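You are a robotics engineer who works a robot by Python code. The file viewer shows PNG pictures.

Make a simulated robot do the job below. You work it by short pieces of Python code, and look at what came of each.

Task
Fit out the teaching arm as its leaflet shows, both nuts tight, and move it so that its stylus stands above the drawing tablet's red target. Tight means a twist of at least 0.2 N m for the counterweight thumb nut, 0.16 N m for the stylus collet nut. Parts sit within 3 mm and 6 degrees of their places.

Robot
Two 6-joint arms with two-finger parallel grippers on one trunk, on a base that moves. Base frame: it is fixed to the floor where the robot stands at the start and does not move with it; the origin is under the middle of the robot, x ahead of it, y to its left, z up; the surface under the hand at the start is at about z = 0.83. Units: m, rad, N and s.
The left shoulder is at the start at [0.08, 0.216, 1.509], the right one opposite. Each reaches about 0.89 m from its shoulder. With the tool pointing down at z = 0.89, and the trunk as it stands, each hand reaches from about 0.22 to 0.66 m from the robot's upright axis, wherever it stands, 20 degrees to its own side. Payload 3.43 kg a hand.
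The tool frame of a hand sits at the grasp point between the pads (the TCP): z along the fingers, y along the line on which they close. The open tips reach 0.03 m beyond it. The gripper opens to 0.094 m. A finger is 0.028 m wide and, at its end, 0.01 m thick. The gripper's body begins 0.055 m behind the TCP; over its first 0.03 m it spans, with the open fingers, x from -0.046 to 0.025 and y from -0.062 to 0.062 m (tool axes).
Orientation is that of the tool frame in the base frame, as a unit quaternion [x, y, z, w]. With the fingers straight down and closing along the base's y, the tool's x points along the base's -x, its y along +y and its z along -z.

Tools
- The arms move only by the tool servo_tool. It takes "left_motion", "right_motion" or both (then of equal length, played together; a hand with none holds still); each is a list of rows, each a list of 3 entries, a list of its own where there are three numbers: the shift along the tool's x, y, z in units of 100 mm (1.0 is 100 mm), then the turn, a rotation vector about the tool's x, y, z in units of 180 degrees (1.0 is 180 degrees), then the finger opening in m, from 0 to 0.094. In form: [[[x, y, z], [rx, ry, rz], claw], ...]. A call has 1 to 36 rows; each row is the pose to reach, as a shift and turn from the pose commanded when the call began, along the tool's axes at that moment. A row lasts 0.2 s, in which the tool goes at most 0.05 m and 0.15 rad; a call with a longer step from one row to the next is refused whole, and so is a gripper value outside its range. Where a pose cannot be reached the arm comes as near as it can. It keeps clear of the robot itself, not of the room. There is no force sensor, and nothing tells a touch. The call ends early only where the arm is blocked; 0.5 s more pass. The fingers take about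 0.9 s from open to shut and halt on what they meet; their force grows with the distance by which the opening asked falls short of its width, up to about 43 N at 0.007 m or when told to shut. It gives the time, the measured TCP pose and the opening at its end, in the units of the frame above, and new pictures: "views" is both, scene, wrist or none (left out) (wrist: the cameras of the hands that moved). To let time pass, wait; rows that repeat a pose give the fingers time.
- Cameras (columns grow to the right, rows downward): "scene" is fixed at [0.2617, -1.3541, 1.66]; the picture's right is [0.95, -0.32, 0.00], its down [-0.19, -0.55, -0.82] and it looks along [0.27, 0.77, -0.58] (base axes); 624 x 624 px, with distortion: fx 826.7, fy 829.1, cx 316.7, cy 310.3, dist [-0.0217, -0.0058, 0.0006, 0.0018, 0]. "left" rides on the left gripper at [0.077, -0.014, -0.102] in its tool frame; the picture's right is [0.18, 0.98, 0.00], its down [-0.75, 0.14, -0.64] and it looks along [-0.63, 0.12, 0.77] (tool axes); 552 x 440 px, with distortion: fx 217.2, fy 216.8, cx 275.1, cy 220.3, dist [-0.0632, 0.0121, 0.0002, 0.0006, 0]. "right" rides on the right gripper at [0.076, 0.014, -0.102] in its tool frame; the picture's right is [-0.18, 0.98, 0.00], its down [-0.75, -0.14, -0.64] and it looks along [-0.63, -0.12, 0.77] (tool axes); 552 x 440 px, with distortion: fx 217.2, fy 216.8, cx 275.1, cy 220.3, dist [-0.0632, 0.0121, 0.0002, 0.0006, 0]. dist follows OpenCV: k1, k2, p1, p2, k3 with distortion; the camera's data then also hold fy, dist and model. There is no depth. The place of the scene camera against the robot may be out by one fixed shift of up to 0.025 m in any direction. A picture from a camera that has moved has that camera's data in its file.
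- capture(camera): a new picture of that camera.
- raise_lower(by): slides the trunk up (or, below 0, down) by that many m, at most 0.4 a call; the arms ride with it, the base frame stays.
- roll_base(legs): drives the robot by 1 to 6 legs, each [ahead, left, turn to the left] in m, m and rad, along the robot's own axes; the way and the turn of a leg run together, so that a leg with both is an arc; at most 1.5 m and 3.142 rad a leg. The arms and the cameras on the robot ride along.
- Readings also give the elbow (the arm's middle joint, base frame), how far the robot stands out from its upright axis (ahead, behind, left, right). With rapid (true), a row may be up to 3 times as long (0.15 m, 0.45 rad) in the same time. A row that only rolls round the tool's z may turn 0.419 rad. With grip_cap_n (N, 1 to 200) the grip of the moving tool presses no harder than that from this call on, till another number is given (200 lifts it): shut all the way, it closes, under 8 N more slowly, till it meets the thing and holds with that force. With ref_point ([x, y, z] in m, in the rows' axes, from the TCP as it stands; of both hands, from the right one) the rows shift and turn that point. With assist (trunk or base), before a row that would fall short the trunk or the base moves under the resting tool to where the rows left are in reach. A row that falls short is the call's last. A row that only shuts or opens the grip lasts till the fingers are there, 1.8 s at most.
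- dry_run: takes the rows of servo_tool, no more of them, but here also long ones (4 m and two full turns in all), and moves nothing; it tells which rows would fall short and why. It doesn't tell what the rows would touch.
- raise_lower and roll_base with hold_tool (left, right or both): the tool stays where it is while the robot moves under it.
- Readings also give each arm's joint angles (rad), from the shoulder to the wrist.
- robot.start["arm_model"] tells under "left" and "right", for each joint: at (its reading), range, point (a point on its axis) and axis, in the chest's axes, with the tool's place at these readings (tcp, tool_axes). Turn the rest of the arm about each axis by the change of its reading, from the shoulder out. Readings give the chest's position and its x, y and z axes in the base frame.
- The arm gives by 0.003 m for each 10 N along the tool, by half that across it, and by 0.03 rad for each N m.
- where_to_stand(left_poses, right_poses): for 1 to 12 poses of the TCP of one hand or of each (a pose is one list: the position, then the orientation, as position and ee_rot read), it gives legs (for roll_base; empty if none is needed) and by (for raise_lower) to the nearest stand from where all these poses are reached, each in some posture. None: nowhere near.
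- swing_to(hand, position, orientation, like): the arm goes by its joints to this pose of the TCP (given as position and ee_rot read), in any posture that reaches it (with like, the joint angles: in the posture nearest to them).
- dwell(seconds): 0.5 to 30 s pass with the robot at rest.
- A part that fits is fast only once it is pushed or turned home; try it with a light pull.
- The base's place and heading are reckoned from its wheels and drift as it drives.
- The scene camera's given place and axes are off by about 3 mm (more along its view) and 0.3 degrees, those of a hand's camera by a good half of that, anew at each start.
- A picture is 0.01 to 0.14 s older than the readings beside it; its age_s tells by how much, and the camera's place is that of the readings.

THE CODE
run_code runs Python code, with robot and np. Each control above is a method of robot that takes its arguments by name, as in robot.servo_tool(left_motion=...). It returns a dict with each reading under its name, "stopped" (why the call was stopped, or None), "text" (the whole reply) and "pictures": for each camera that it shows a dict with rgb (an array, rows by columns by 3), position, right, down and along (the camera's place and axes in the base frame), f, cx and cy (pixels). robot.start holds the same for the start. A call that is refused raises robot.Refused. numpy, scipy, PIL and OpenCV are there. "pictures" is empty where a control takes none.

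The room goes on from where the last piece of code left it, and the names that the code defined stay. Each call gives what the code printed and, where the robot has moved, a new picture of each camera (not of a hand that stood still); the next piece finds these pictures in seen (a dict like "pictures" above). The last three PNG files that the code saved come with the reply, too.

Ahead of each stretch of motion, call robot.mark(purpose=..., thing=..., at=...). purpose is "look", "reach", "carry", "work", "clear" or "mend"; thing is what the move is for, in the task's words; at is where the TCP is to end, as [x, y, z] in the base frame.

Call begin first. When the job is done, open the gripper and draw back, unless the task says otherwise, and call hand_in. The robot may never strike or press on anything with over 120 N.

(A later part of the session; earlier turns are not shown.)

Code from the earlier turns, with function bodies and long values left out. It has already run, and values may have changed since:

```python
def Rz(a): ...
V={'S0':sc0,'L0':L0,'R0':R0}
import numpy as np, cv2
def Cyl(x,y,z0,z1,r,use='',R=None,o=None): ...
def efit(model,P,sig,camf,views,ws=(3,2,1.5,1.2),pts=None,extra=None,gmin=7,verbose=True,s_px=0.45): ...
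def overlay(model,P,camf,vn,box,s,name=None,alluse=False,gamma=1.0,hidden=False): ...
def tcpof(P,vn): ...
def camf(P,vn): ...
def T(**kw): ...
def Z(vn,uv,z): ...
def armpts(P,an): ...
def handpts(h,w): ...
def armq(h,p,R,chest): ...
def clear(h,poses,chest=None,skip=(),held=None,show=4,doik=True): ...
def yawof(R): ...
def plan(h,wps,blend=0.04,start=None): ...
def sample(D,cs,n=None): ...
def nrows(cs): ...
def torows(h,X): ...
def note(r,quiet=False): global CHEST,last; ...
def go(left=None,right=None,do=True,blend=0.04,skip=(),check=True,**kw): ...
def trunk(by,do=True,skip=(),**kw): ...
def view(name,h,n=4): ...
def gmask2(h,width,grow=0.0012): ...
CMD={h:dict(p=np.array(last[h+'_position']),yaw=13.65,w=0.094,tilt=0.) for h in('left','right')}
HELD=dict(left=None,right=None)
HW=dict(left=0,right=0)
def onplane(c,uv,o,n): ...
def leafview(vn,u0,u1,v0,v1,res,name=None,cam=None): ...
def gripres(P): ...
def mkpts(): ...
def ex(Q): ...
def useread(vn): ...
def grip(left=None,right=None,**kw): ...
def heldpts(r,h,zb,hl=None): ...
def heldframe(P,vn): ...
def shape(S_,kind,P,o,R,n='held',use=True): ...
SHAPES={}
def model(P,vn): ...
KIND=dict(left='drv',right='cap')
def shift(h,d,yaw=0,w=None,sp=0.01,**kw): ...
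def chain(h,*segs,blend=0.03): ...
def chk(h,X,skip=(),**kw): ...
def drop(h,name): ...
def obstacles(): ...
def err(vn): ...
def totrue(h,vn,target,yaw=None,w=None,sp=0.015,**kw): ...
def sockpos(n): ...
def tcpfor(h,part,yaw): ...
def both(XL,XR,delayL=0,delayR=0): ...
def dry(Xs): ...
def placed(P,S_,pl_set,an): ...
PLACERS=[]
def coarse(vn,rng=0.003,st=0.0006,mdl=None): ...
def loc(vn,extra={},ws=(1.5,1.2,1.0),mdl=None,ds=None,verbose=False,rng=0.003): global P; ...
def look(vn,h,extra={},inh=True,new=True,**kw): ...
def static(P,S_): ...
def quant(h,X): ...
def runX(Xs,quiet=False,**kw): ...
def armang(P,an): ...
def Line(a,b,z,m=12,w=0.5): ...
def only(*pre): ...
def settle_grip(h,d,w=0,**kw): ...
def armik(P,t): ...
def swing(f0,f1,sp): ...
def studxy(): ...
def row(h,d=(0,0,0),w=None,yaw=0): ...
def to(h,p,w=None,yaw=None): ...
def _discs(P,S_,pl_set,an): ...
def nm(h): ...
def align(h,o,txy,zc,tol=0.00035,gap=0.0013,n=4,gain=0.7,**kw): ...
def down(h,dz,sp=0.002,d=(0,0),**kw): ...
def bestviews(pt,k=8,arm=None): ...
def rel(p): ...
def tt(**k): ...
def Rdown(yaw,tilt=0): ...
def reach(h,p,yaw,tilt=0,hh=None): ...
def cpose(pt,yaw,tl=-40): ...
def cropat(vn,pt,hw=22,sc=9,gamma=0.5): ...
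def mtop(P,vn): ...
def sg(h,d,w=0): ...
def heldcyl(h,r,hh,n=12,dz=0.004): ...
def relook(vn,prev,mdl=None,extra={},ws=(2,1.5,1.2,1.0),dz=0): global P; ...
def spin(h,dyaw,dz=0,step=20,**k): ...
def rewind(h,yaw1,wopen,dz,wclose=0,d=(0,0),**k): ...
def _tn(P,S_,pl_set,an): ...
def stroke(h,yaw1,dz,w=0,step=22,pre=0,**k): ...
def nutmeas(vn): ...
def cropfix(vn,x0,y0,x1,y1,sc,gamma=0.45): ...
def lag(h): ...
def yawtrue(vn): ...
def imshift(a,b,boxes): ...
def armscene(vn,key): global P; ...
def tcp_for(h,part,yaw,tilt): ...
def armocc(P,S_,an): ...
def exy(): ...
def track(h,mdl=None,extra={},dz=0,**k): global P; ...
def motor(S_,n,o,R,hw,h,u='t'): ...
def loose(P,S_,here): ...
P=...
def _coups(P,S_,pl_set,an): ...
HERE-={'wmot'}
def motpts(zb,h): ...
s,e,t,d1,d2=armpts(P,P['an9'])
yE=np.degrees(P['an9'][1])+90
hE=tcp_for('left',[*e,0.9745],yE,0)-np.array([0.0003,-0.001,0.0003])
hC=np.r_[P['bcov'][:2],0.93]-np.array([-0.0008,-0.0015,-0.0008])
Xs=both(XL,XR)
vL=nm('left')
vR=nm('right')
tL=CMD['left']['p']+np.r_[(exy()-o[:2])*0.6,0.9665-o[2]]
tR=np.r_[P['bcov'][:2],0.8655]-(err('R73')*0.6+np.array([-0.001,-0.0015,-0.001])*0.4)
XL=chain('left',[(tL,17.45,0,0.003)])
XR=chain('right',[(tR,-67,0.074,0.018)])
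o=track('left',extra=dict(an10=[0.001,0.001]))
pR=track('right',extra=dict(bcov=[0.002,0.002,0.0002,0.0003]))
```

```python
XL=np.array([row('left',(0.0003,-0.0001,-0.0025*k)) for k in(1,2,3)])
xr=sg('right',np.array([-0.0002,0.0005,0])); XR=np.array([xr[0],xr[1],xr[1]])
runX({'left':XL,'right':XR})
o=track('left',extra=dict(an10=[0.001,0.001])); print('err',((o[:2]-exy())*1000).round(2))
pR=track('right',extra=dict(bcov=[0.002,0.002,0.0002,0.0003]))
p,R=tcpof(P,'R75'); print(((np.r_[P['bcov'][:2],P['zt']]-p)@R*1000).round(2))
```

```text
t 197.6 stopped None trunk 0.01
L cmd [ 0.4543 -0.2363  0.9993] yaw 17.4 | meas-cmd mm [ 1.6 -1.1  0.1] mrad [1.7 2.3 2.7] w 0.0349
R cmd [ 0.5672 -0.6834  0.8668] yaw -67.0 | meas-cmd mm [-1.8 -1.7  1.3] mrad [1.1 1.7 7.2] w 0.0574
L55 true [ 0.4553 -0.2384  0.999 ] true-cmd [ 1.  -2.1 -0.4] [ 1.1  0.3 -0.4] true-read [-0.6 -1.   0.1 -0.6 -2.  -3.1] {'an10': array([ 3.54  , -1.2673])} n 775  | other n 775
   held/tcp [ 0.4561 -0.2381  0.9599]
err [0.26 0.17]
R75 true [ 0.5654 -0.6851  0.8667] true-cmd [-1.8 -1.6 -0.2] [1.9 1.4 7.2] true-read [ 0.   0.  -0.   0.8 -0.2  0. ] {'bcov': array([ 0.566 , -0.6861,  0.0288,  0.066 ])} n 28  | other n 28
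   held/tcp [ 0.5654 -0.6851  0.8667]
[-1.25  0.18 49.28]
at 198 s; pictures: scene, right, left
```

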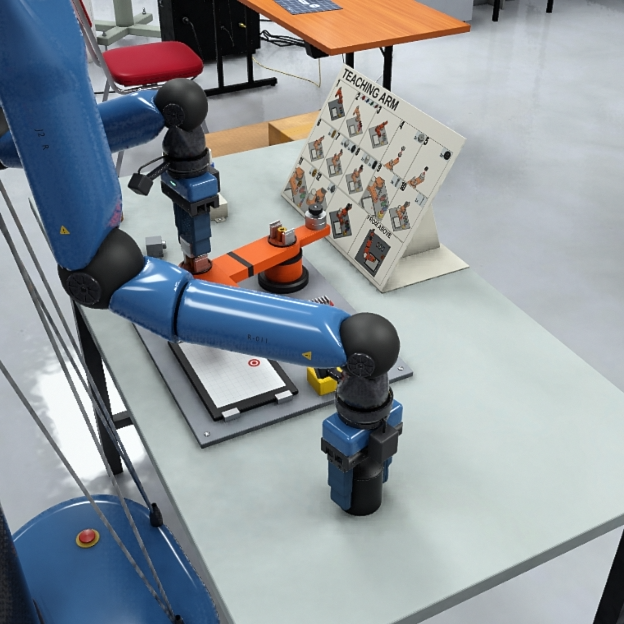

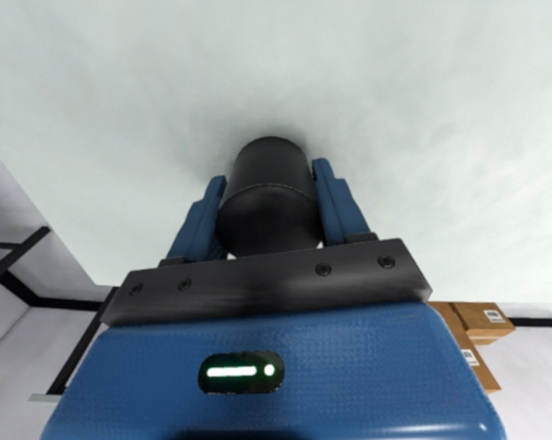

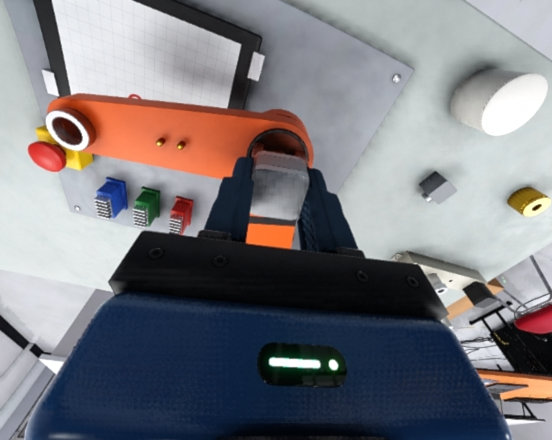

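```python
HERE-={'bcov'}; KIND['right']='bcov'; P['in_right']=np.array([-0.00125,0.0,0.0493,0,0,0]); HW['right']=0.0574
def covshape(key):
    def f(S_,P,o,R,n,u): S_[n]=dict(Cyl(0,0,0,P[key][3],P[key][2],u('tbs'),R,o),halo=0.002)
    return f
SHAPES['bcov']=covshape('bcov'); SHAPES['wcov']=covshape('wcov'); HELD['right']=heldcyl('right',0.0288,0.066,n=24,dz=0.008)
robot.mark(purpose='work',thing='white elbow motor',at=(CMD['left']['p']-[0,0,0.0056]).tolist())
down('left',0.0085,sp=0.003,d=(-0.0001,-0.0001))
o=track('left',extra=dict(an10=[0.001,0.001]),dz=0.003); print('err',((o[:2]-exy())*1000).round(2))
```

```text
t 198.4 stopped None trunk 0.01
L cmd [ 0.4542 -0.2364  0.9908] yaw 17.4 | meas-cmd mm [ 0.4 -2.6  1.9] mrad [2.  0.3 2.7] w 0.0349
R cmd [ 0.5672 -0.6834  0.8668] yaw -67.0 | meas-cmd mm [-1.7 -1.4  1.3] mrad [1.1 1.7 7.2] w 0.0574
L56 true [ 0.4551 -0.2381  0.9924] true-cmd [ 0.9 -1.7  1.5] [ 2.4 -1.1  0.7] true-read [ 0.5  0.9  0.2  0.4 -1.4 -2. ] n 741 {'an10': array([ 3.5402, -1.267 ])} | other n 738
   held/tcp [ 0.456  -0.2377  0.9533]
err [0.11 0.57]
at 198 s; pictures: scene, left
```

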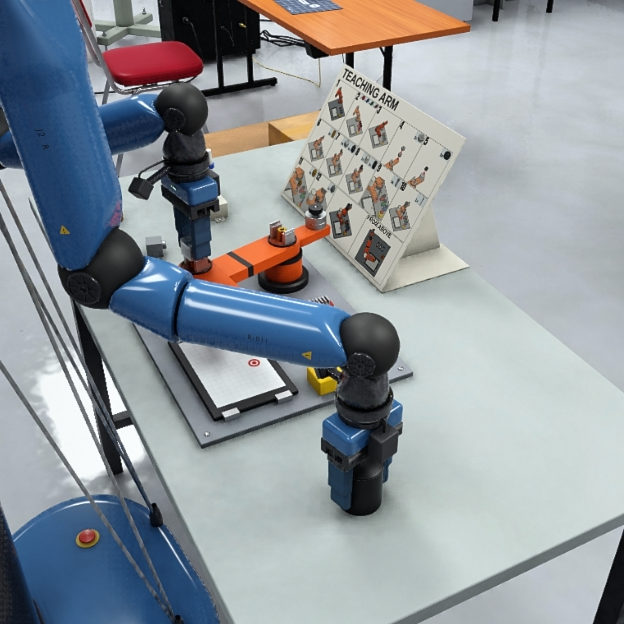

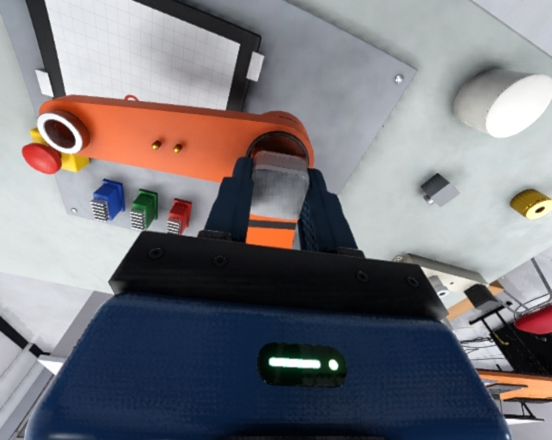

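```python
down('left',0.0045,sp=0.0025,d=(0,-0.0003))
o=track('left',extra=dict(an10=[0.001,0.001]),dz=0.004); print('err',((o[:2]-exy())*1000).round(2))
overlay(model,P,camf,'L57',(220,110,340,230),8,'a.png',gamma=0.7)
```

```text
t 199.0 stopped None trunk 0.01
L cmd [ 0.4542 -0.2367  0.9863] yaw 17.4 | meas-cmd mm [ 1.5 -2.6  6.6] mrad [ 4.6 -3.3  4.7] w 0.0349
R cmd [ 0.5672 -0.6834  0.8668] yaw -67.0 | meas-cmd mm [-2.3 -1.3  1.3] mrad [1.1 1.7 7.2] w 0.0574
L57 true [ 0.455  -0.2386  0.9922] true-cmd [ 0.8 -1.9  5.9] [ 2.2 -5.4  2.6] true-read [-0.7  0.7 -0.2 -2.4 -2.  -2.1] {'an10': array([ 3.5424, -1.2651])} n 746  | other n 745
   held/tcp [ 0.4561 -0.2382  0.9531]
err [0.05 0.42]
at 199 s; pictures: scene, a.png
```

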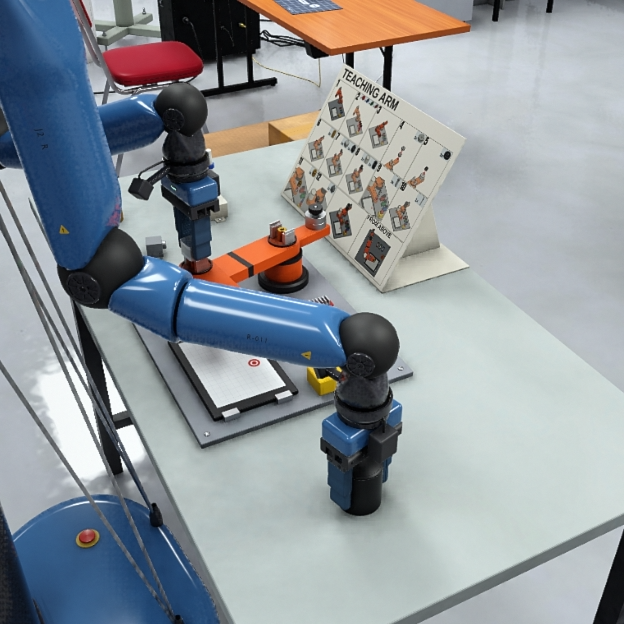

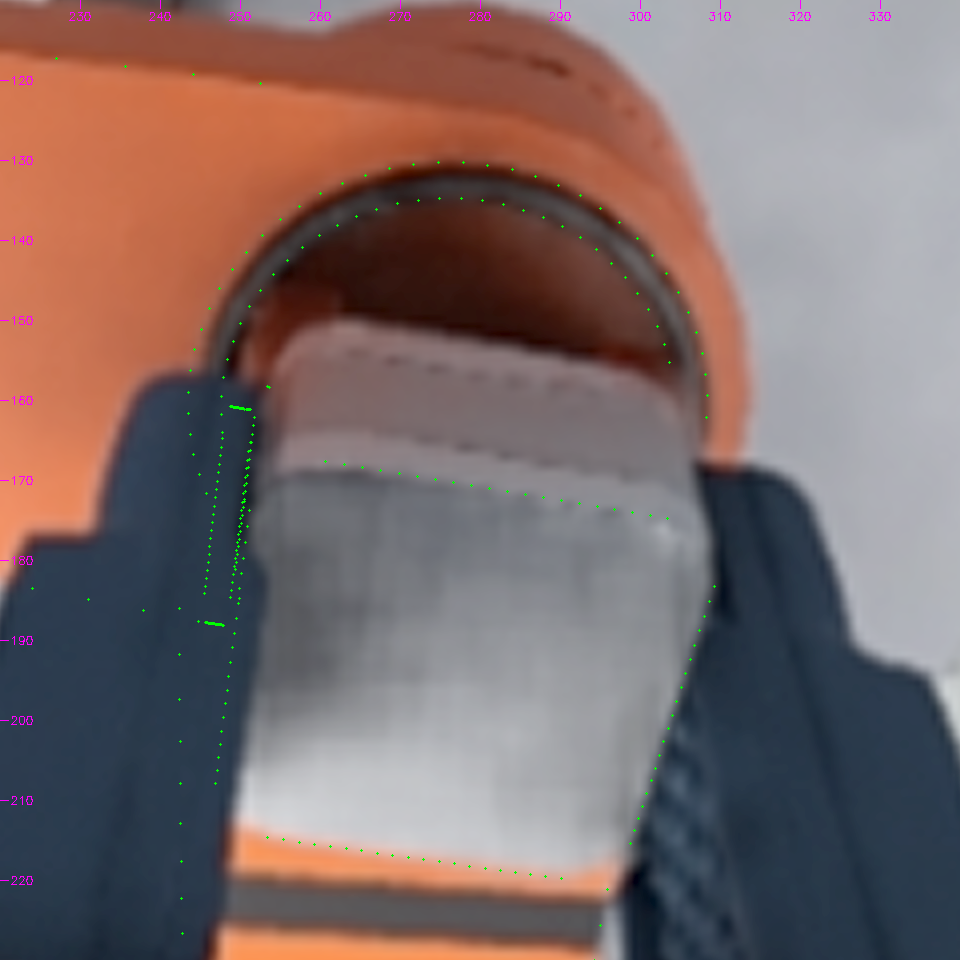

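```python
down('left',-0.0076,sp=0.004)
o=track('left',extra=dict(an10=[0.001,0.001]),dz=-0.007); print('err',((o[:2]-exy())*1000).round(2))
```

```text
t 199.8 stopped None trunk 0.01
L cmd [ 0.4542 -0.2367  0.9939] yaw 17.4 | meas-cmd mm [ 1.  -1.7  1.5] mrad [3.7 2.6 4.7] w 0.0349
R cmd [ 0.5672 -0.6834  0.8668] yaw -67.0 | meas-cmd mm [-1.7 -1.7  1.2] mrad [1.1 1.7 7.2] w 0.0574
L58 true [ 0.4551 -0.2388  0.9937] true-cmd [ 0.9 -2.1 -0.2] [ 3.5 -0.   0.3] true-read [-0.1 -0.4 -1.2 -0.2 -2.6 -4.3] n 745 {'an10': array([ 3.5437, -1.2639])} | other n 743
   held/tcp [ 0.456  -0.2383  0.9546]
err [-0.19  0.53]
at 200 s; pictures: scene
```

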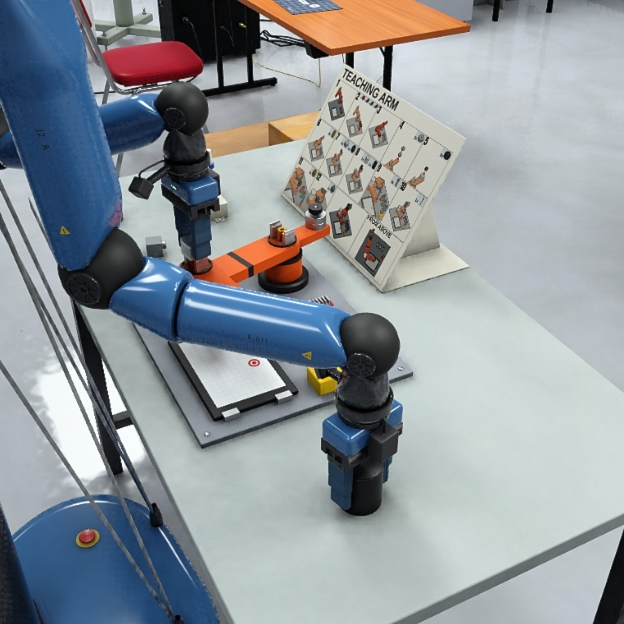

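```python
def mheld(P_,vn):
    S_=model(P_,vn)
    for k in S_: S_[k]=dict(S_[k],use='')
    S_['held']=dict(S_['held'],use='tb',m=12); return S_
for v in('L52','L54','L56','L58'):
    Q=efit(mheld,P,{'in_left':[0.002,1e-5,0.003,1e-5,1e-5,1e-5],'mot':[1e-5,0.003,1e-5,1e-5]},camf,[v],ws=(2,1.5,1.2),verbose=False); print(v,(Q['in_left'][:3]*1000).round(2),Q['mot'].round(4),[len(o_[1]) for o_ in efit.obs[v]])
overlay(mheld,Q,camf,'L58',(230,135,330,230),9,'a.png',gamma=0.7)
# rack top height from the hole and the collet's foot in several views
print(T(L52=(277.2,142.6),L53=(447.8,275.5)))
Q=efit(only('colletb'),P,{'zr':0.003},camf,['L2','L4','L49','L50','L52','R46'],ws=(2,1.5,1.2))
view('S18','scene',10)
overlay(model,P,camf,'S18',(170,225,225,285),15,'b.png',gamma=0.6)
```

```text
L52 [-1.49  0.   39.71] [0.0176 0.0265 0.0175 0.0403] [34]
L54 [-1.13  0.   38.97] [0.0176 0.0264 0.0175 0.0403] [34]
L56 [-1.43  0.   39.73] [0.0176 0.0266 0.0175 0.0403] [34]
L58 [-1.39  0.   39.63] [0.0176 0.0266 0.0175 0.0403] [32]
(array([0.5517, 0.2269, 0.8492]), np.float64(0.1))
{'L2': (27, 0.18), 'L4': (32, 0.16), 'L49': (24, 0.32), 'L50': (15, 0.24), 'L52': (38, 0.26), 'R46': (33, 0.24)}
  zr 0.8474 +- [0.22]
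at 200 s; pictures: a.png, b.png
```

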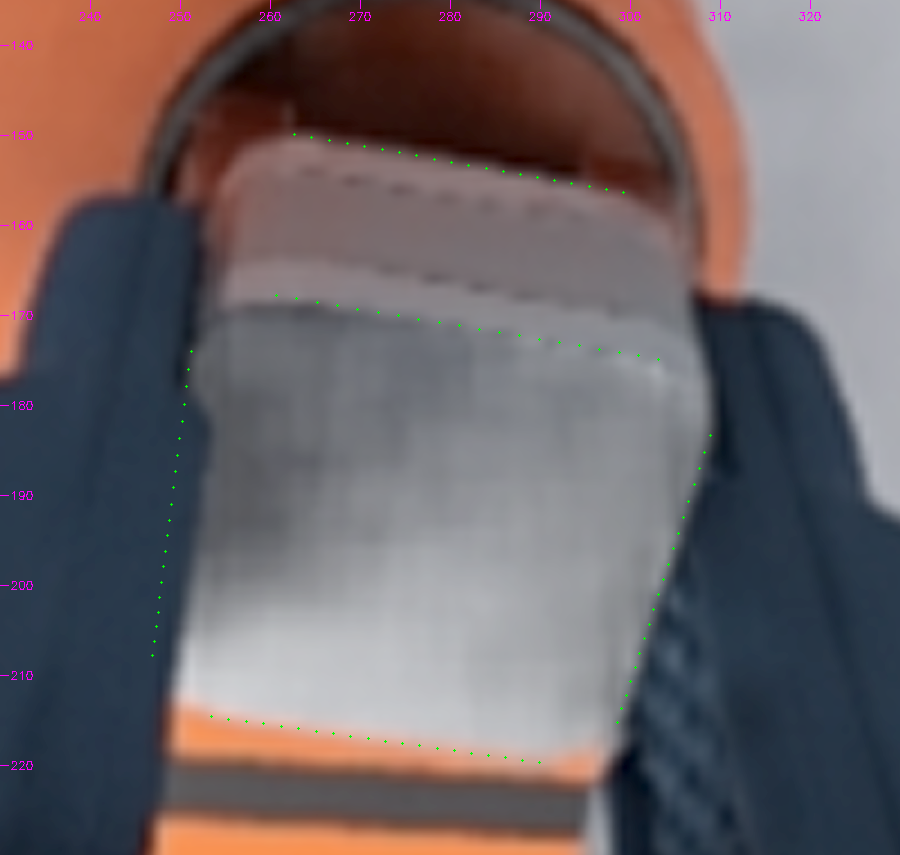

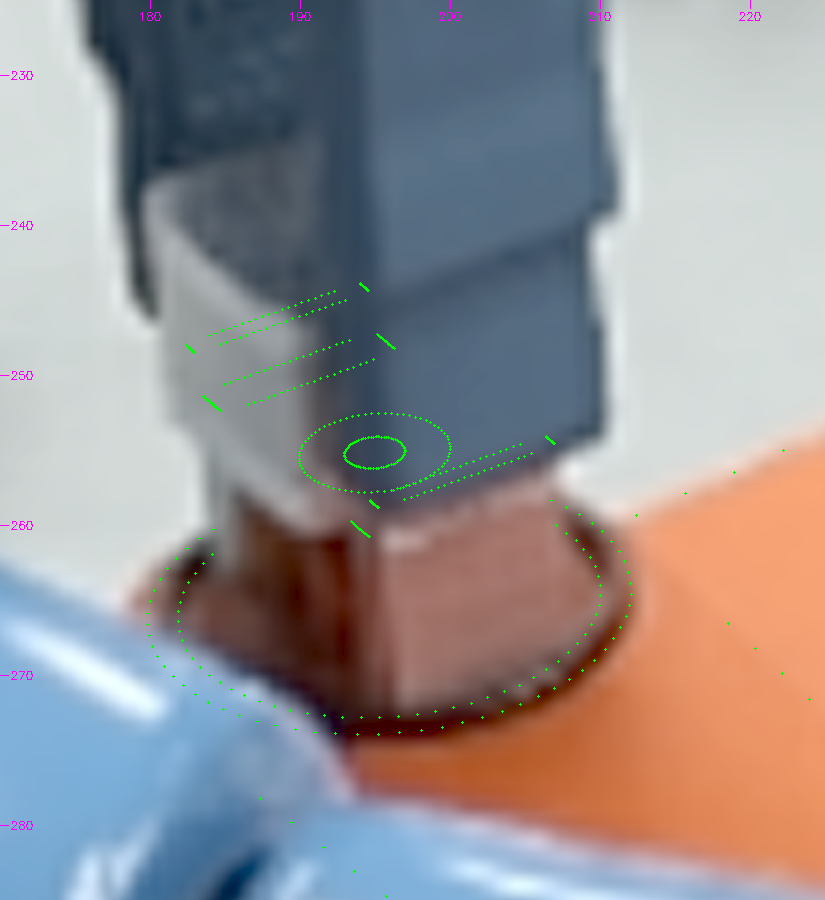

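```python
P['zm']=np.array([0.022,0.022])
def _mots(P,S_,pl_set,an):
    a=armang(P,an); s,e,t,d1,d2=armpts(P,a)
    if 'motE' in pl_set and 'covE' not in pl_set: motor(S_,'pmE',np.r_[e,P['arm'][5]+P['zm'][0]],Rz(a[1]),*P['mot'][:2],'t'); S_['pmE']['w']=0.4
    if 'motS' in pl_set and 'covS' not in pl_set: motor(S_,'pmS',np.r_[s,P['arm'][4]+P['zm'][1]],Rz(a[0]),*P['mot'][2:],'t'); S_['pmS']['w']=0.4
    if 'covE' in pl_set: S_['pcovE']=dict(Cyl(*e,P['arm'][5]+P['zv'][0],P['arm'][5]+P['zv'][0]+P['wcov'][3],P['wcov'][2],'tbs'),halo=0.001)
    if 'covS' in pl_set: S_['pcovS']=dict(Cyl(*s,P['arm'][4]+P['zv'][1],P['arm'][4]+P['zv'][1]+P['bcov'][3],P['bcov'][2],'tbs'),halo=0.001)
P['zv']=np.zeros(2); PLACERS.append(_mots)
robot.mark(purpose='clear',thing='white elbow motor',at=(CMD['left']['p']+[0,0,0.025]).tolist())
x=row('left',(0.0001,-0.0002,-0.0026)); x2=x.copy(); x2[4]=0.046
runX({'left':np.array([x,x2])}); drop('left','motE')
p=track('left',extra=dict(an10=[0.001,0.001],zm=0.002))
overlay(model,P,camf,'L59',(220,110,340,230),8,'a.png',gamma=0.7)
yB=np.degrees(P['bm'][2]); pL0=CMD['left']['p']
hB=np.r_[P['bm'][:2],0.93]-np.array([0.0005,-0.001,0.0])
X=chain('left',[(pL0+[0,0,0.03],17.4,0.046,0.018),([0.455,-0.12,1.015],15,0.046,0.045),([0.475,0.24,0.965],10,0.046,0.048),(hB,yB,0.046,0.03)],blend=0.022)
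chk('left',X); dry({'left':X}); print(len(X),reach('left',[*P['bm'][:2],0.8995],yB))
```

```text
t 200.8 stopped None trunk 0.01
L cmd [ 0.4543 -0.2369  0.9913] yaw 17.4 | meas-cmd mm [ 1.7 -4.5 -0. ] mrad [4.  0.6 4.7] w 0.0455
R cmd [ 0.5672 -0.6834  0.8668] yaw -67.0 | meas-cmd mm [-1.7 -1.8  1.2] mrad [2.2 3.3 7.2] w 0.0574
L59 true [ 0.4551 -0.2402  0.9915] true-cmd [ 0.8 -3.4  0.1] [ 3.1 -0.6  0.4] true-read [-0.9  1.2  0.7 -0.8 -1.2 -4.3] {'an10': array([ 3.5447, -1.2626]), 'zm': array([0.0217, 0.022 ])} n 719  | other n 719
   held/tcp [ 0.4551 -0.2402  0.9915]
left clear(mm): [('finger', 'pmE', np.float64(2.7), 0), ('finger', 'lipE-1', np.float64(7.8), 0), ('finger', 'lipE1', np.float64(9.2), 0), ('finger', 'clipE-1', np.float64(12.9), 0)]
every row is in reach
17 (array([ 0.55,  0.59,  0.  ,  0.74, -0.  , -1.33, -0.63]), np.float64(0.0))
at 201 s; pictures: scene, left, a.png
```

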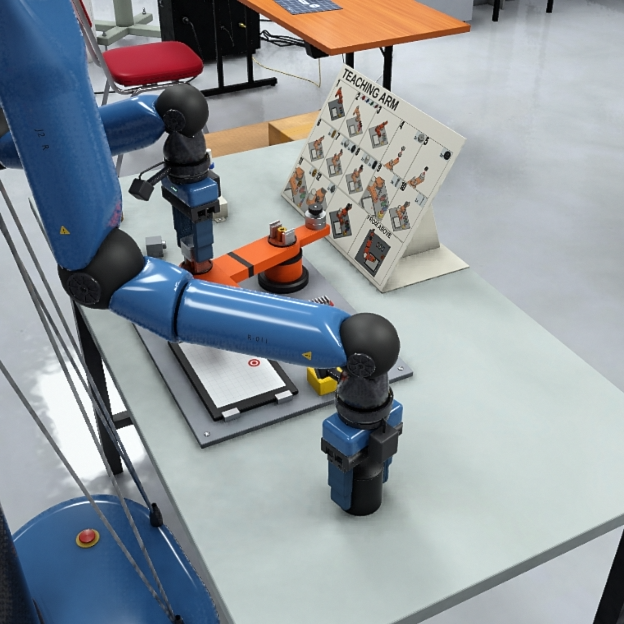

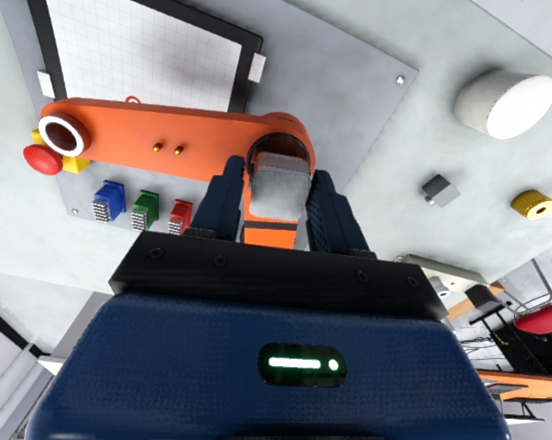

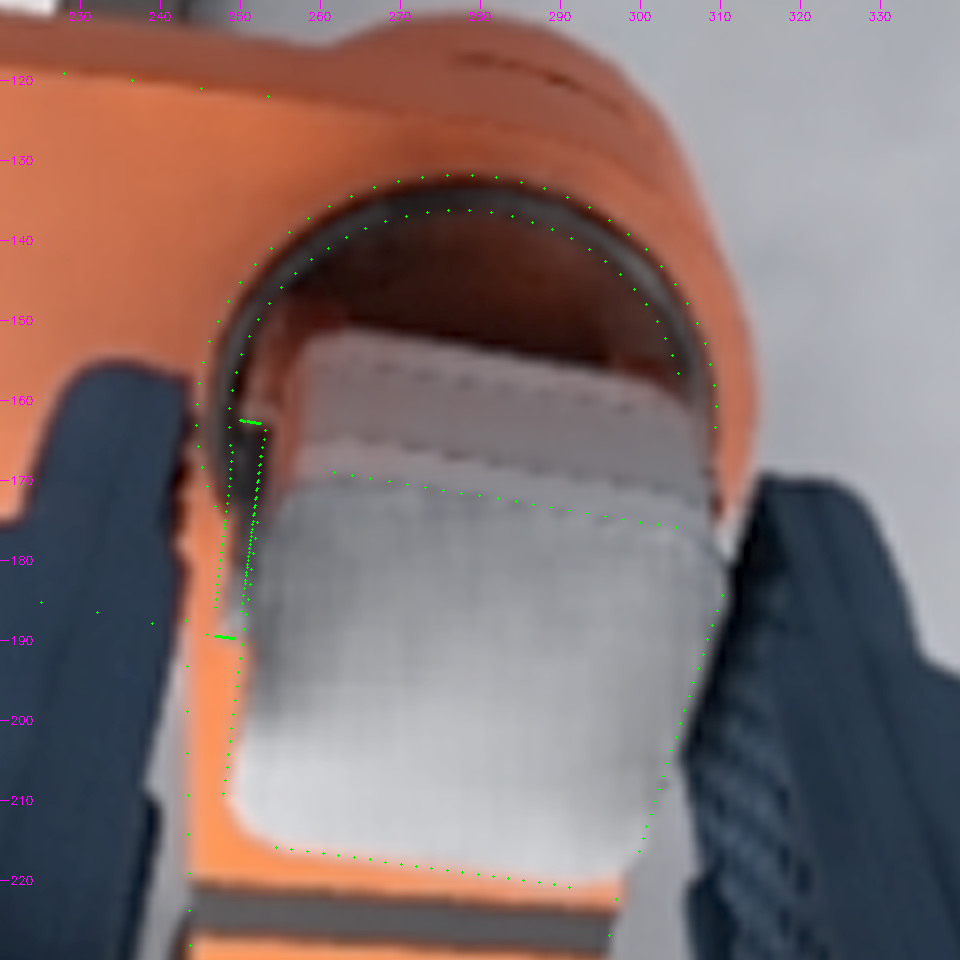

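```python
X=chain('left',[(pL0+[0,0.001,0.032],17.4,0.046,0.02),([0.455,-0.12,1.018],15,0.046,0.045),([0.475,0.24,0.965],10,0.046,0.048),(hB,yB,0.046,0.03)],blend=0.012)
print((X[:5,:3]-pL0).round(4)); chk('left',X)
assert (X[:,1][X[:,2]<pL0[2]+0.021][:2]-pL0[1]<0.002).all()
robot.mark(purpose='reach',thing='black shoulder motor',at=np.r_[P['bm'][:2],0.8995].tolist())
runX({'left':X})
vL=nm('left'); pL=look(vL,'left',extra=dict(bm=[0.001,0.001,0.02],mot=[1e-5,1e-5,0.0002,0.0005]),ws=(2.5,2,1.5,1.2,1.0))
overlay(model,P,camf,vL,(50,80,400,260),3,'a.png',gamma=0.7)
```

```text
[[0.     0.0002 0.0063]
 [0.     0.0012 0.024 ]
 [0.0002 0.0334 0.0305]
 [0.0005 0.0762 0.0285]
 [0.0009 0.1192 0.0261]]
left clear(mm): [('finger', 'pmE', np.float64(2.5), 0), ('finger', 'lipE-1', np.float64(8.4), 0), ('finger', 'lipE1', np.float64(9.8), 0), ('finger', 'bmot', np.float64(13.0), 16)]
Traceback (most recent call last):
  File "code170", line 4, in <module>
    assert (X[:,1][X[:,2]<pL0[2]+0.021][:2]-pL0[1]<0.002).all()
           ~~~~~~~~~~~~~~~~~~~~~~~~~~~~~~~~~~~~~~~~~~~~~~~~~~^^
AssertionError
at 201 s; pictures: none, as the robot has not moved
```

```python
X=np.vstack([[row('left',(0,0.0005,0.010)),row('left',(0,0.001,0.026)),row('left',(0.0002,0.014,0.033))],X[3:]-[0,0.022,0,0,0,0]*np.clip(1-np.arange(len(X)-3)/5,0,1)[:,None]])
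print(np.linalg.norm(np.diff(X[:,:3],axis=0),axis=1).max()); chk('left',X); dry({'left':X})
if np.linalg.norm(np.diff(X[:,:3],axis=0),axis=1).max()<0.05:
    robot.mark(purpose='reach',thing='black shoulder motor',at=np.r_[P['bm'][:2],0.8995].tolist())
    runX({'left':X})
    vL=nm('left'); pL=look(vL,'left',extra=dict(bm=[0.001,0.001,0.02],mot=[1e-5,1e-5,0.0002,0.0005]),ws=(2.5,2,1.5,1.2,1.0))
    overlay(model,P,camf,vL,(50,80,400,260),3,'a.png',gamma=0.7)
```

```text
0.05003052163258615
left clear(mm): [('finger', 'pmE', np.float64(2.2), 0), ('finger', 'lipE-1', np.float64(12.1), 0), ('finger', 'bmot', np.float64(13.0), 16), ('finger', 'lipE1', np.float64(13.2), 0)]
every row is in reach
at 201 s; pictures: scene
```

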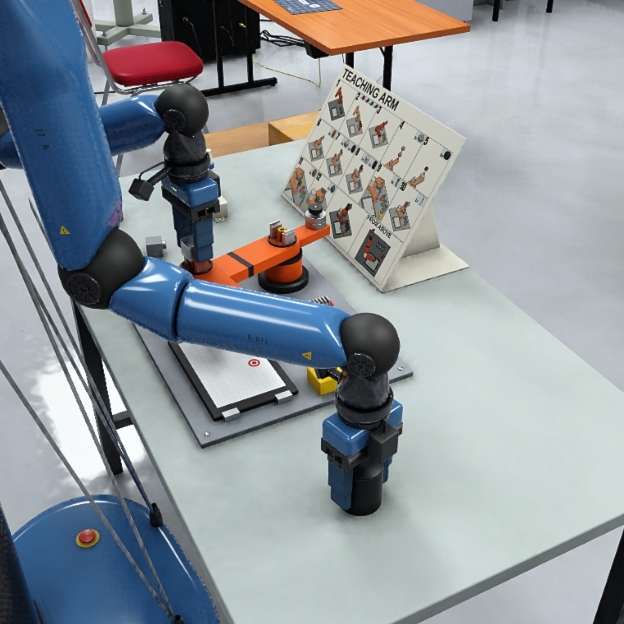

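```python
def lift_then(h,first,wps,blend=0.04):
    """first: explicit rows (offsets) for a straight exit, then a planned path that flows on from the last of them"""
    A=np.array([row(h,d) for d in first]); x=A[-1]; c=dict(p=x[:3].copy(),yaw=x[3],w=x[4],tilt=x[5])
    D,cs=plan(h,wps,blend,start=c); return np.vstack([A,sample(D,cs,nrows(cs))])
X=lift_then('left',[(0,0.0005,0.011),(0,0.001,0.027)],[([0.455,-0.16,1.022],16,0.046,0.045),([0.475,0.24,0.965],10,0.046,0.046),(hB,yB,0.046,0.03)])
print((X[:5,:3]-pL0).round(4),np.linalg.norm(np.diff(X[:,:3],axis=0),axis=1).max()); chk('left',X)
robot.mark(purpose='reach',thing='black shoulder motor',at=np.r_[P['bm'][:2],0.8995].tolist())
runX({'left':X})
vL=nm('left'); pL=look(vL,'left',extra=dict(bm=[0.001,0.001,0.02],mot=[1e-5,1e-5,0.0002,0.0005]),ws=(2.5,2,1.5,1.2,1.0))
overlay(model,P,camf,vL,(50,80,400,260),3,'a.png',gamma=0.7)
```

```text
[[0.     0.0005 0.011 ]
 [0.     0.001  0.027 ]
 [0.0001 0.015  0.0277]
 [0.0005 0.0536 0.0293]
 [0.0018 0.0961 0.0274]] 0.04304661326695693
left clear(mm): [('finger', 'pmE', np.float64(2.2), 0), ('finger', 'bmot', np.float64(13.0), 17), ('finger', 'lipE-1', np.float64(13.1), 0), ('finger', 'lipE1', np.float64(14.1), 0)]
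t 204.9 stopped None trunk 0.01
L cmd [0.542  0.2986 0.93  ] yaw 8.8 | meas-cmd mm [-0.5 -1.3  0.9] mrad [-4.3  3.7  3.4] w 0.0455
R cmd [ 0.5672 -0.6834  0.8668] yaw -67.0 | meas-cmd mm [-1.6 -1.5  1.2] mrad [1.1 1.7 7.2] w 0.0574
L60 true [0.5417 0.2984 0.9302] true-cmd [-0.4 -0.2  0.2] [-3.7  3.5  2.9] true-read [ 0.2  1.1 -0.2  0.6 -0.2 -0.5] {'bm': array([0.5424, 0.2968, 0.1431]), 'mot': array([0.0176, 0.0267, 0.0175, 0.0402])} n 123
at 205 s; pictures: scene, left, a.png
```

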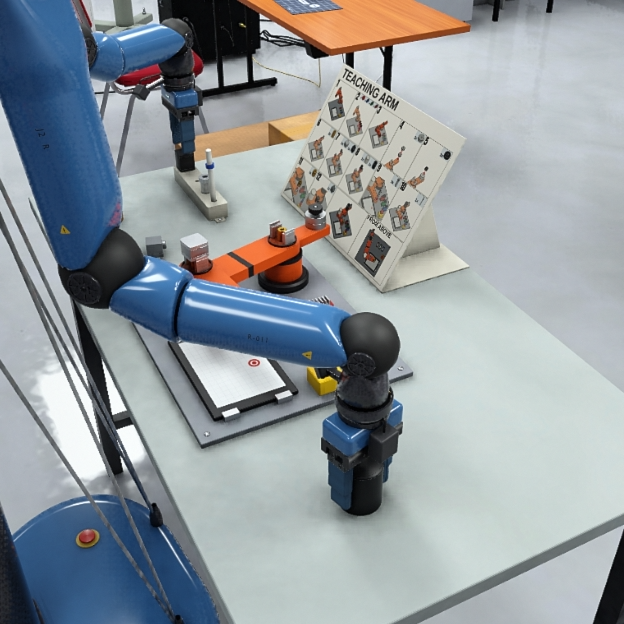

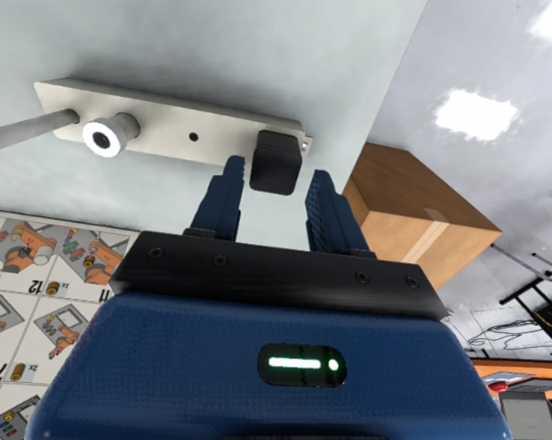

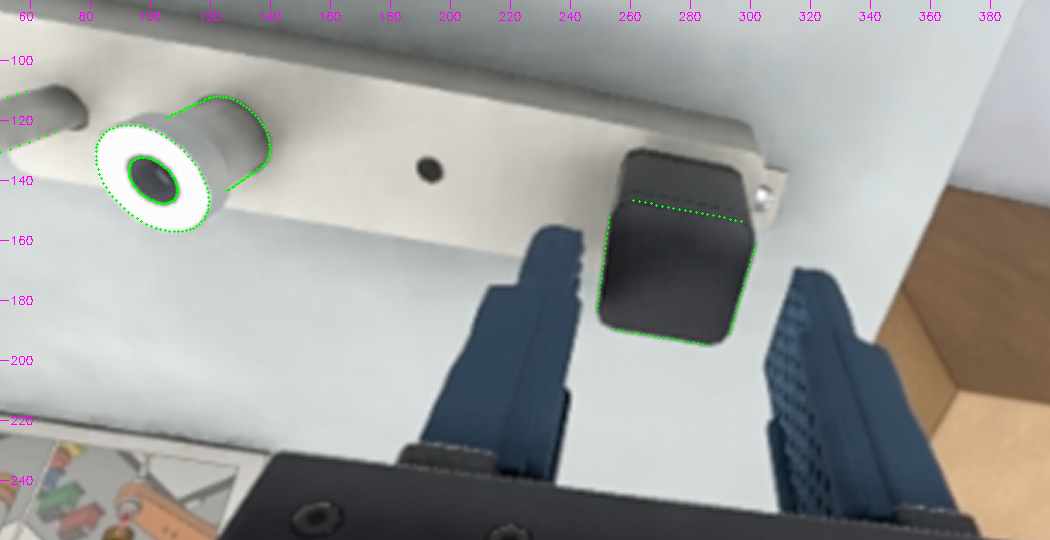

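```python
yB=np.degrees(P['bm'][2])-0.1
tL=np.r_[P['bm'][:2],0.891]-err('L60')
X=chain('left',[(tL,yB,0.046,0.013)],0.0); chk('left',X[:-1]); dry({'left':X})
runX({'left':X})
pL=track('left',extra=dict(bm=[0.001,0.001,0.02]))
p,R=tcpof(P,'L61'); d=(np.r_[P['bm'][:2],P['zr']]-p)@R; print((d*1000).round(2))
overlay(model,P,camf,'L61',(50,80,400,260),3,'a.png',gamma=0.7)
```

```text
left clear(mm): [('finger', 'bmot', np.float64(4.2), 1), ('finger', 'rack', np.float64(13.3), 4), ('finger', 'table', np.float64(43.4), 4), ('body', 'bmot', np.float64(56.0), 4)]
every row is in reach
t 207.2 stopped None trunk 0.01
L cmd [0.5427 0.2969 0.8908] yaw 8.1 | meas-cmd mm [ 0.5 -1.2  1.1] mrad [2.  0.1 0.8] w 0.0389
R cmd [ 0.5672 -0.6834  0.8668] yaw -67.0 | meas-cmd mm [-1.8 -1.6  1.2] mrad [1.1 1.7 7.2] w 0.0574
L61 true [0.5425 0.2968 0.8902] true-cmd [-0.3 -0.1 -0.6] [ 3.1  0.1 -0.3] true-read [-0.7  1.1 -1.2  1.1  0.  -1.1] {'bm': array([0.5424, 0.2969, 0.1538])} n 105  | other n 105
   held/tcp [0.5425 0.2968 0.8902]
[ 0.1  -0.06 42.71]
at 207 s; pictures: scene, left, a.png
```

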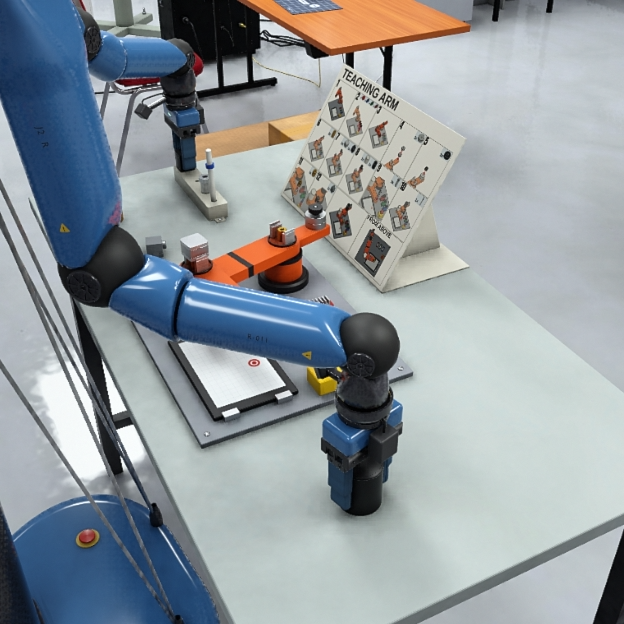

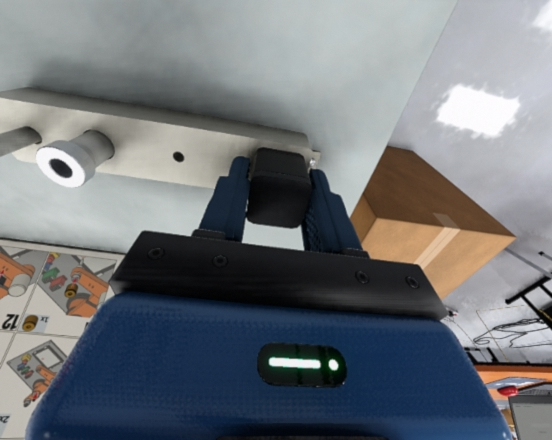

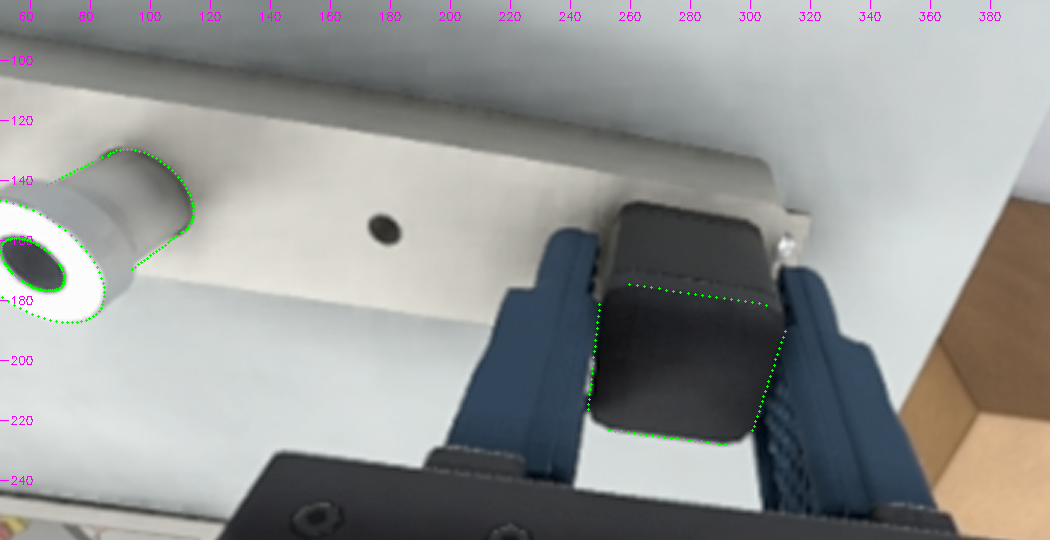

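```python
r=robot.capture(camera='left'); print(r['text'][:600])
pL=track('left',extra=dict(bm=[0.001,0.001,0.02])); print(V['L62']['width'])
overlay(model,P,camf,'L62',(220,130,340,250),8,'a.png',gamma=0.6)
```

```text
taken
L62 true [0.5424 0.2969 0.8903] true-cmd [-0.3 -0.  -0.5] [ 3.   0.4 -0.4] true-read [-0.8  1.2 -1.1  1.   0.2 -1.2] {'bm': array([0.5424, 0.297 , 0.1576])} n 105  | other n 105
   held/tcp [0.5424 0.2969 0.8903]
0.0389
at 207 s; pictures: a.png
```

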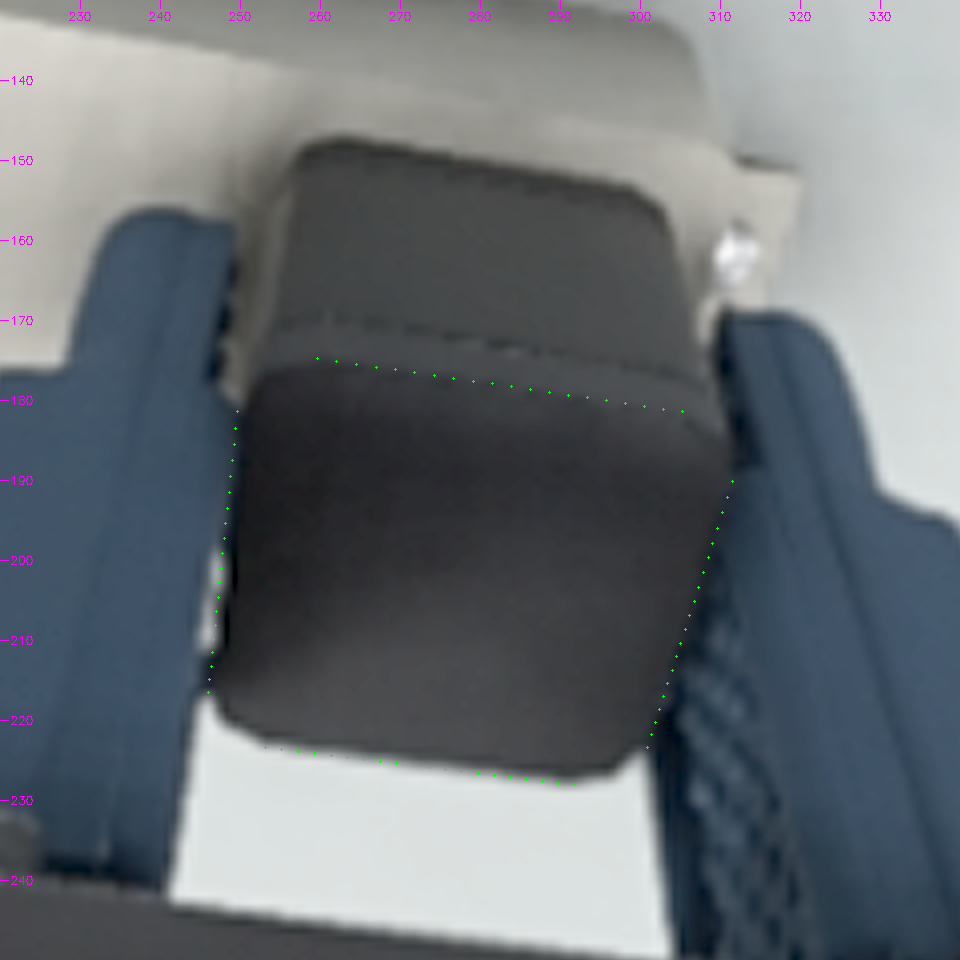

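```python
robot.mark(purpose='mend',thing='black shoulder motor',at=(CMD['left']['p']+[0,0,0.008]).tolist())
runX({'left':np.array([row('left',w=0.044),row('left',(0,0,0.008),w=0.044),row('left',(0,0,0.008),w=0)])})
pL=track('left',extra=dict(bm=[0.001,0.001,0.02]))
p,R=tcpof(P,'L63'); d=(np.r_[P['bm'][:2],P['zr']]-p)@R; print((d*1000).round(2))
overlay(model,P,camf,'L63',(220,130,340,250),8,'a.png',gamma=0.6)
```

```text
t 209.0 stopped None trunk 0.01
L cmd [0.5427 0.2969 0.8988] yaw 8.1 | meas-cmd mm [-1.9 -1.5  0.7] mrad [1.9 2.1 0.8] w 0.0347
R cmd [ 0.5672 -0.6834  0.8668] yaw -67.0 | meas-cmd mm [-1.6 -1.4  1.3] mrad [1.1 1.7 7.2] w 0.0574
L63 true [0.5416 0.2963 0.8986] true-cmd [-1.1 -0.6 -0.2] [1.8 2.2 0.8] true-read [ 0.8  0.9 -0.4 -0.   0.1  0. ] {'bm': array([0.5423, 0.297 , 0.1536])} n 103  | other n 103
   held/tcp [0.5416 0.2963 0.8986]
[-0.93  0.39 51.08]
at 209 s; pictures: scene, left, a.png
```

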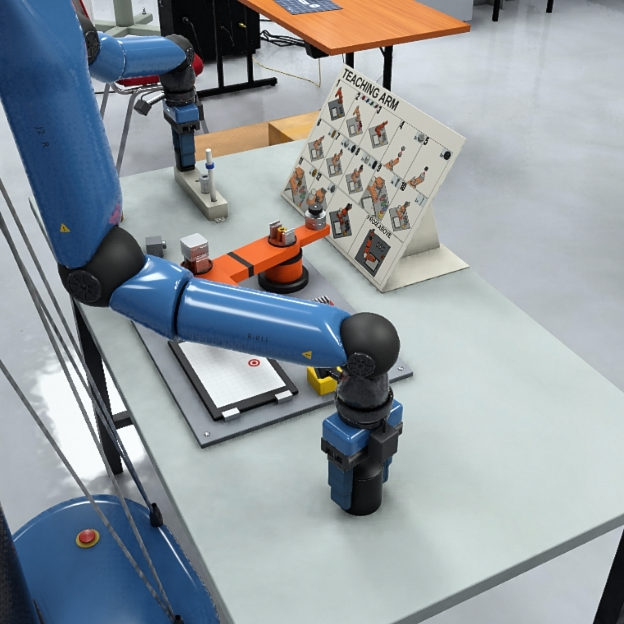

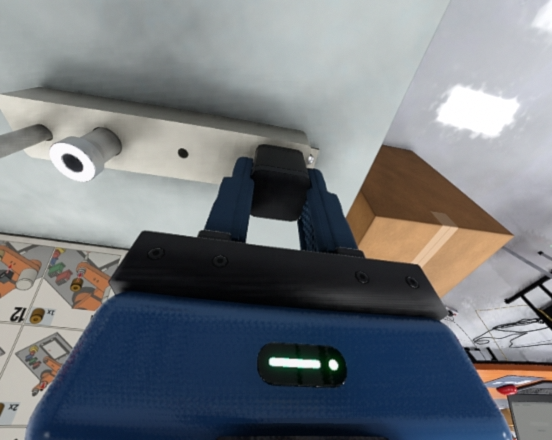

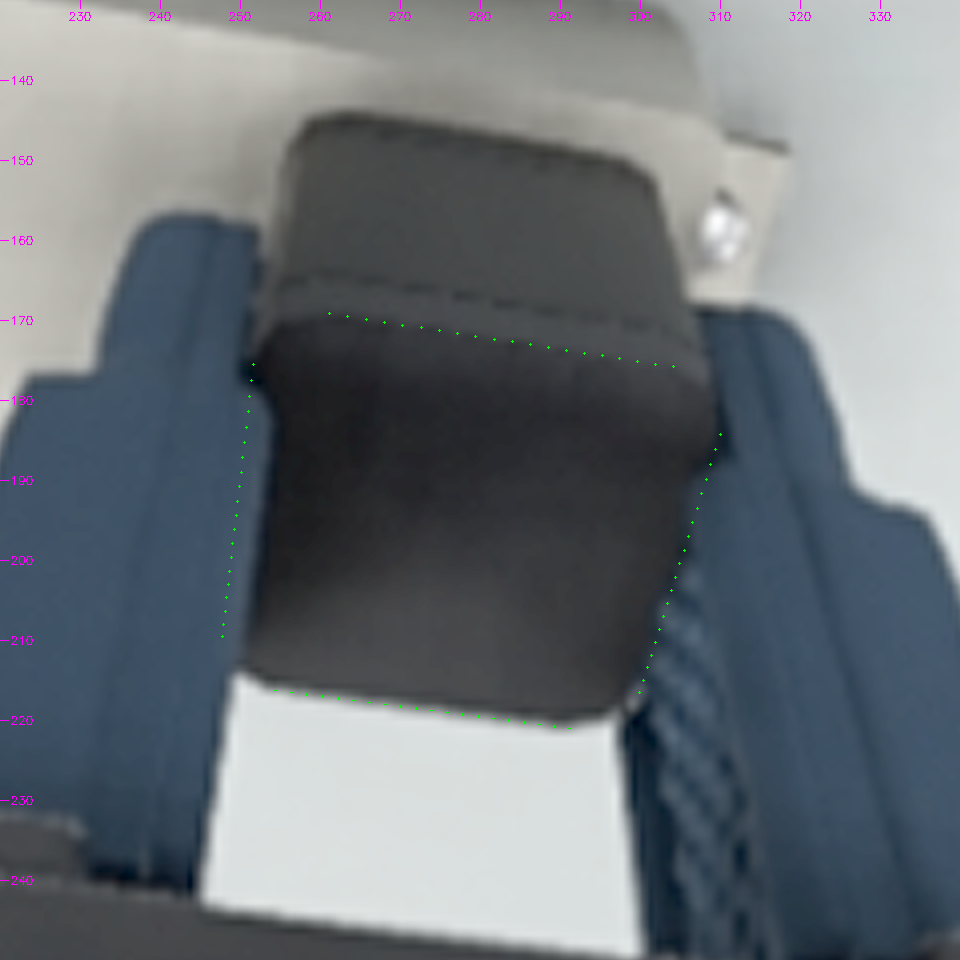

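```python
HERE-={'bmot'}; KIND['left']='bmot'; P['in_left']=np.array([-0.0009,0.0,0.0511,0,0,0]); HW['left']=0.035; HELD['left']=motpts(0.0511,0.0402)
s=P['arm'][:2]; yS0=np.degrees(P['an10'][0])-180
hS=tcp_for('left',[*s,0.951],yS0,0)-np.array([0.0005,-0.0015,-0.0003])
X=lift_then('left',[(0,0,0.007),(0,0,0.022)],[([0.56,0.275,0.965],10,0,0.03),([0.63,0.15,1.0],14,0,0.045),(hS+[0.001,0.02,0.008],yS0,0,0.045),(hS,yS0,0,0.01)],blend=0.04)
chk('left',X[1:]); dry({'left':X}); print(len(X))
robot.mark(purpose='carry',thing='black shoulder motor',at=hS.tolist())
runX({'left':X})
P['an11']=P['an10'].copy(); ARM='an11'
vL=nm('left'); o=look(vL,'left',extra=dict(an11=[0.002,0.002]),ws=(2.5,2,1.5,1.2,1.0)); print('err',((o[:2]-s)*1000).round(2))
overlay(model,P,camf,vL,(190,90,370,260),5,'a.png',gamma=0.7)
overlay(model,P,camf,vL,(0,0,552,300),2,'b.png')
```

```text
left clear(mm): [('held', 'lipS-1', np.float64(7.7), 15), ('held', 'pcS', np.float64(8.7), 17), ('held', 'pcSh', np.float64(8.7), 17), ('held', 'rack', np.float64(9.2), 0)]
every row is in reach
19
t 213.3 stopped None trunk 0.01
L cmd [ 0.6205 -0.1673  1.0024] yaw 23.1 | meas-cmd mm [ 2.4 -1.8 -0.4] mrad [-2.  -0.4 -2.4] w 0.0347
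R cmd [ 0.5672 -0.6834  0.8668] yaw -67.0 | meas-cmd mm [-1.6 -1.6  1.2] mrad [1.1 1.7 7.2] w 0.0574
L64 true [ 0.6217 -0.1694  1.0007] true-cmd [ 1.2 -2.1 -1.7] [-0.2  0.5 -3.5] true-read [-1.2 -0.3 -0.8  1.8  0.9 -1.1] {'an11': array([ 3.5424, -1.2626]), 'in_left': array([-0.0011, -0.    ,  0.0511,  0.    ,  0.    , -0.    ])} n 544
  held part at [ 0.6227 -0.1689  0.9496] yaw 22.89
err [ 0.86 -0.51]
at 213 s; pictures: scene, left, a.png, b.png
```

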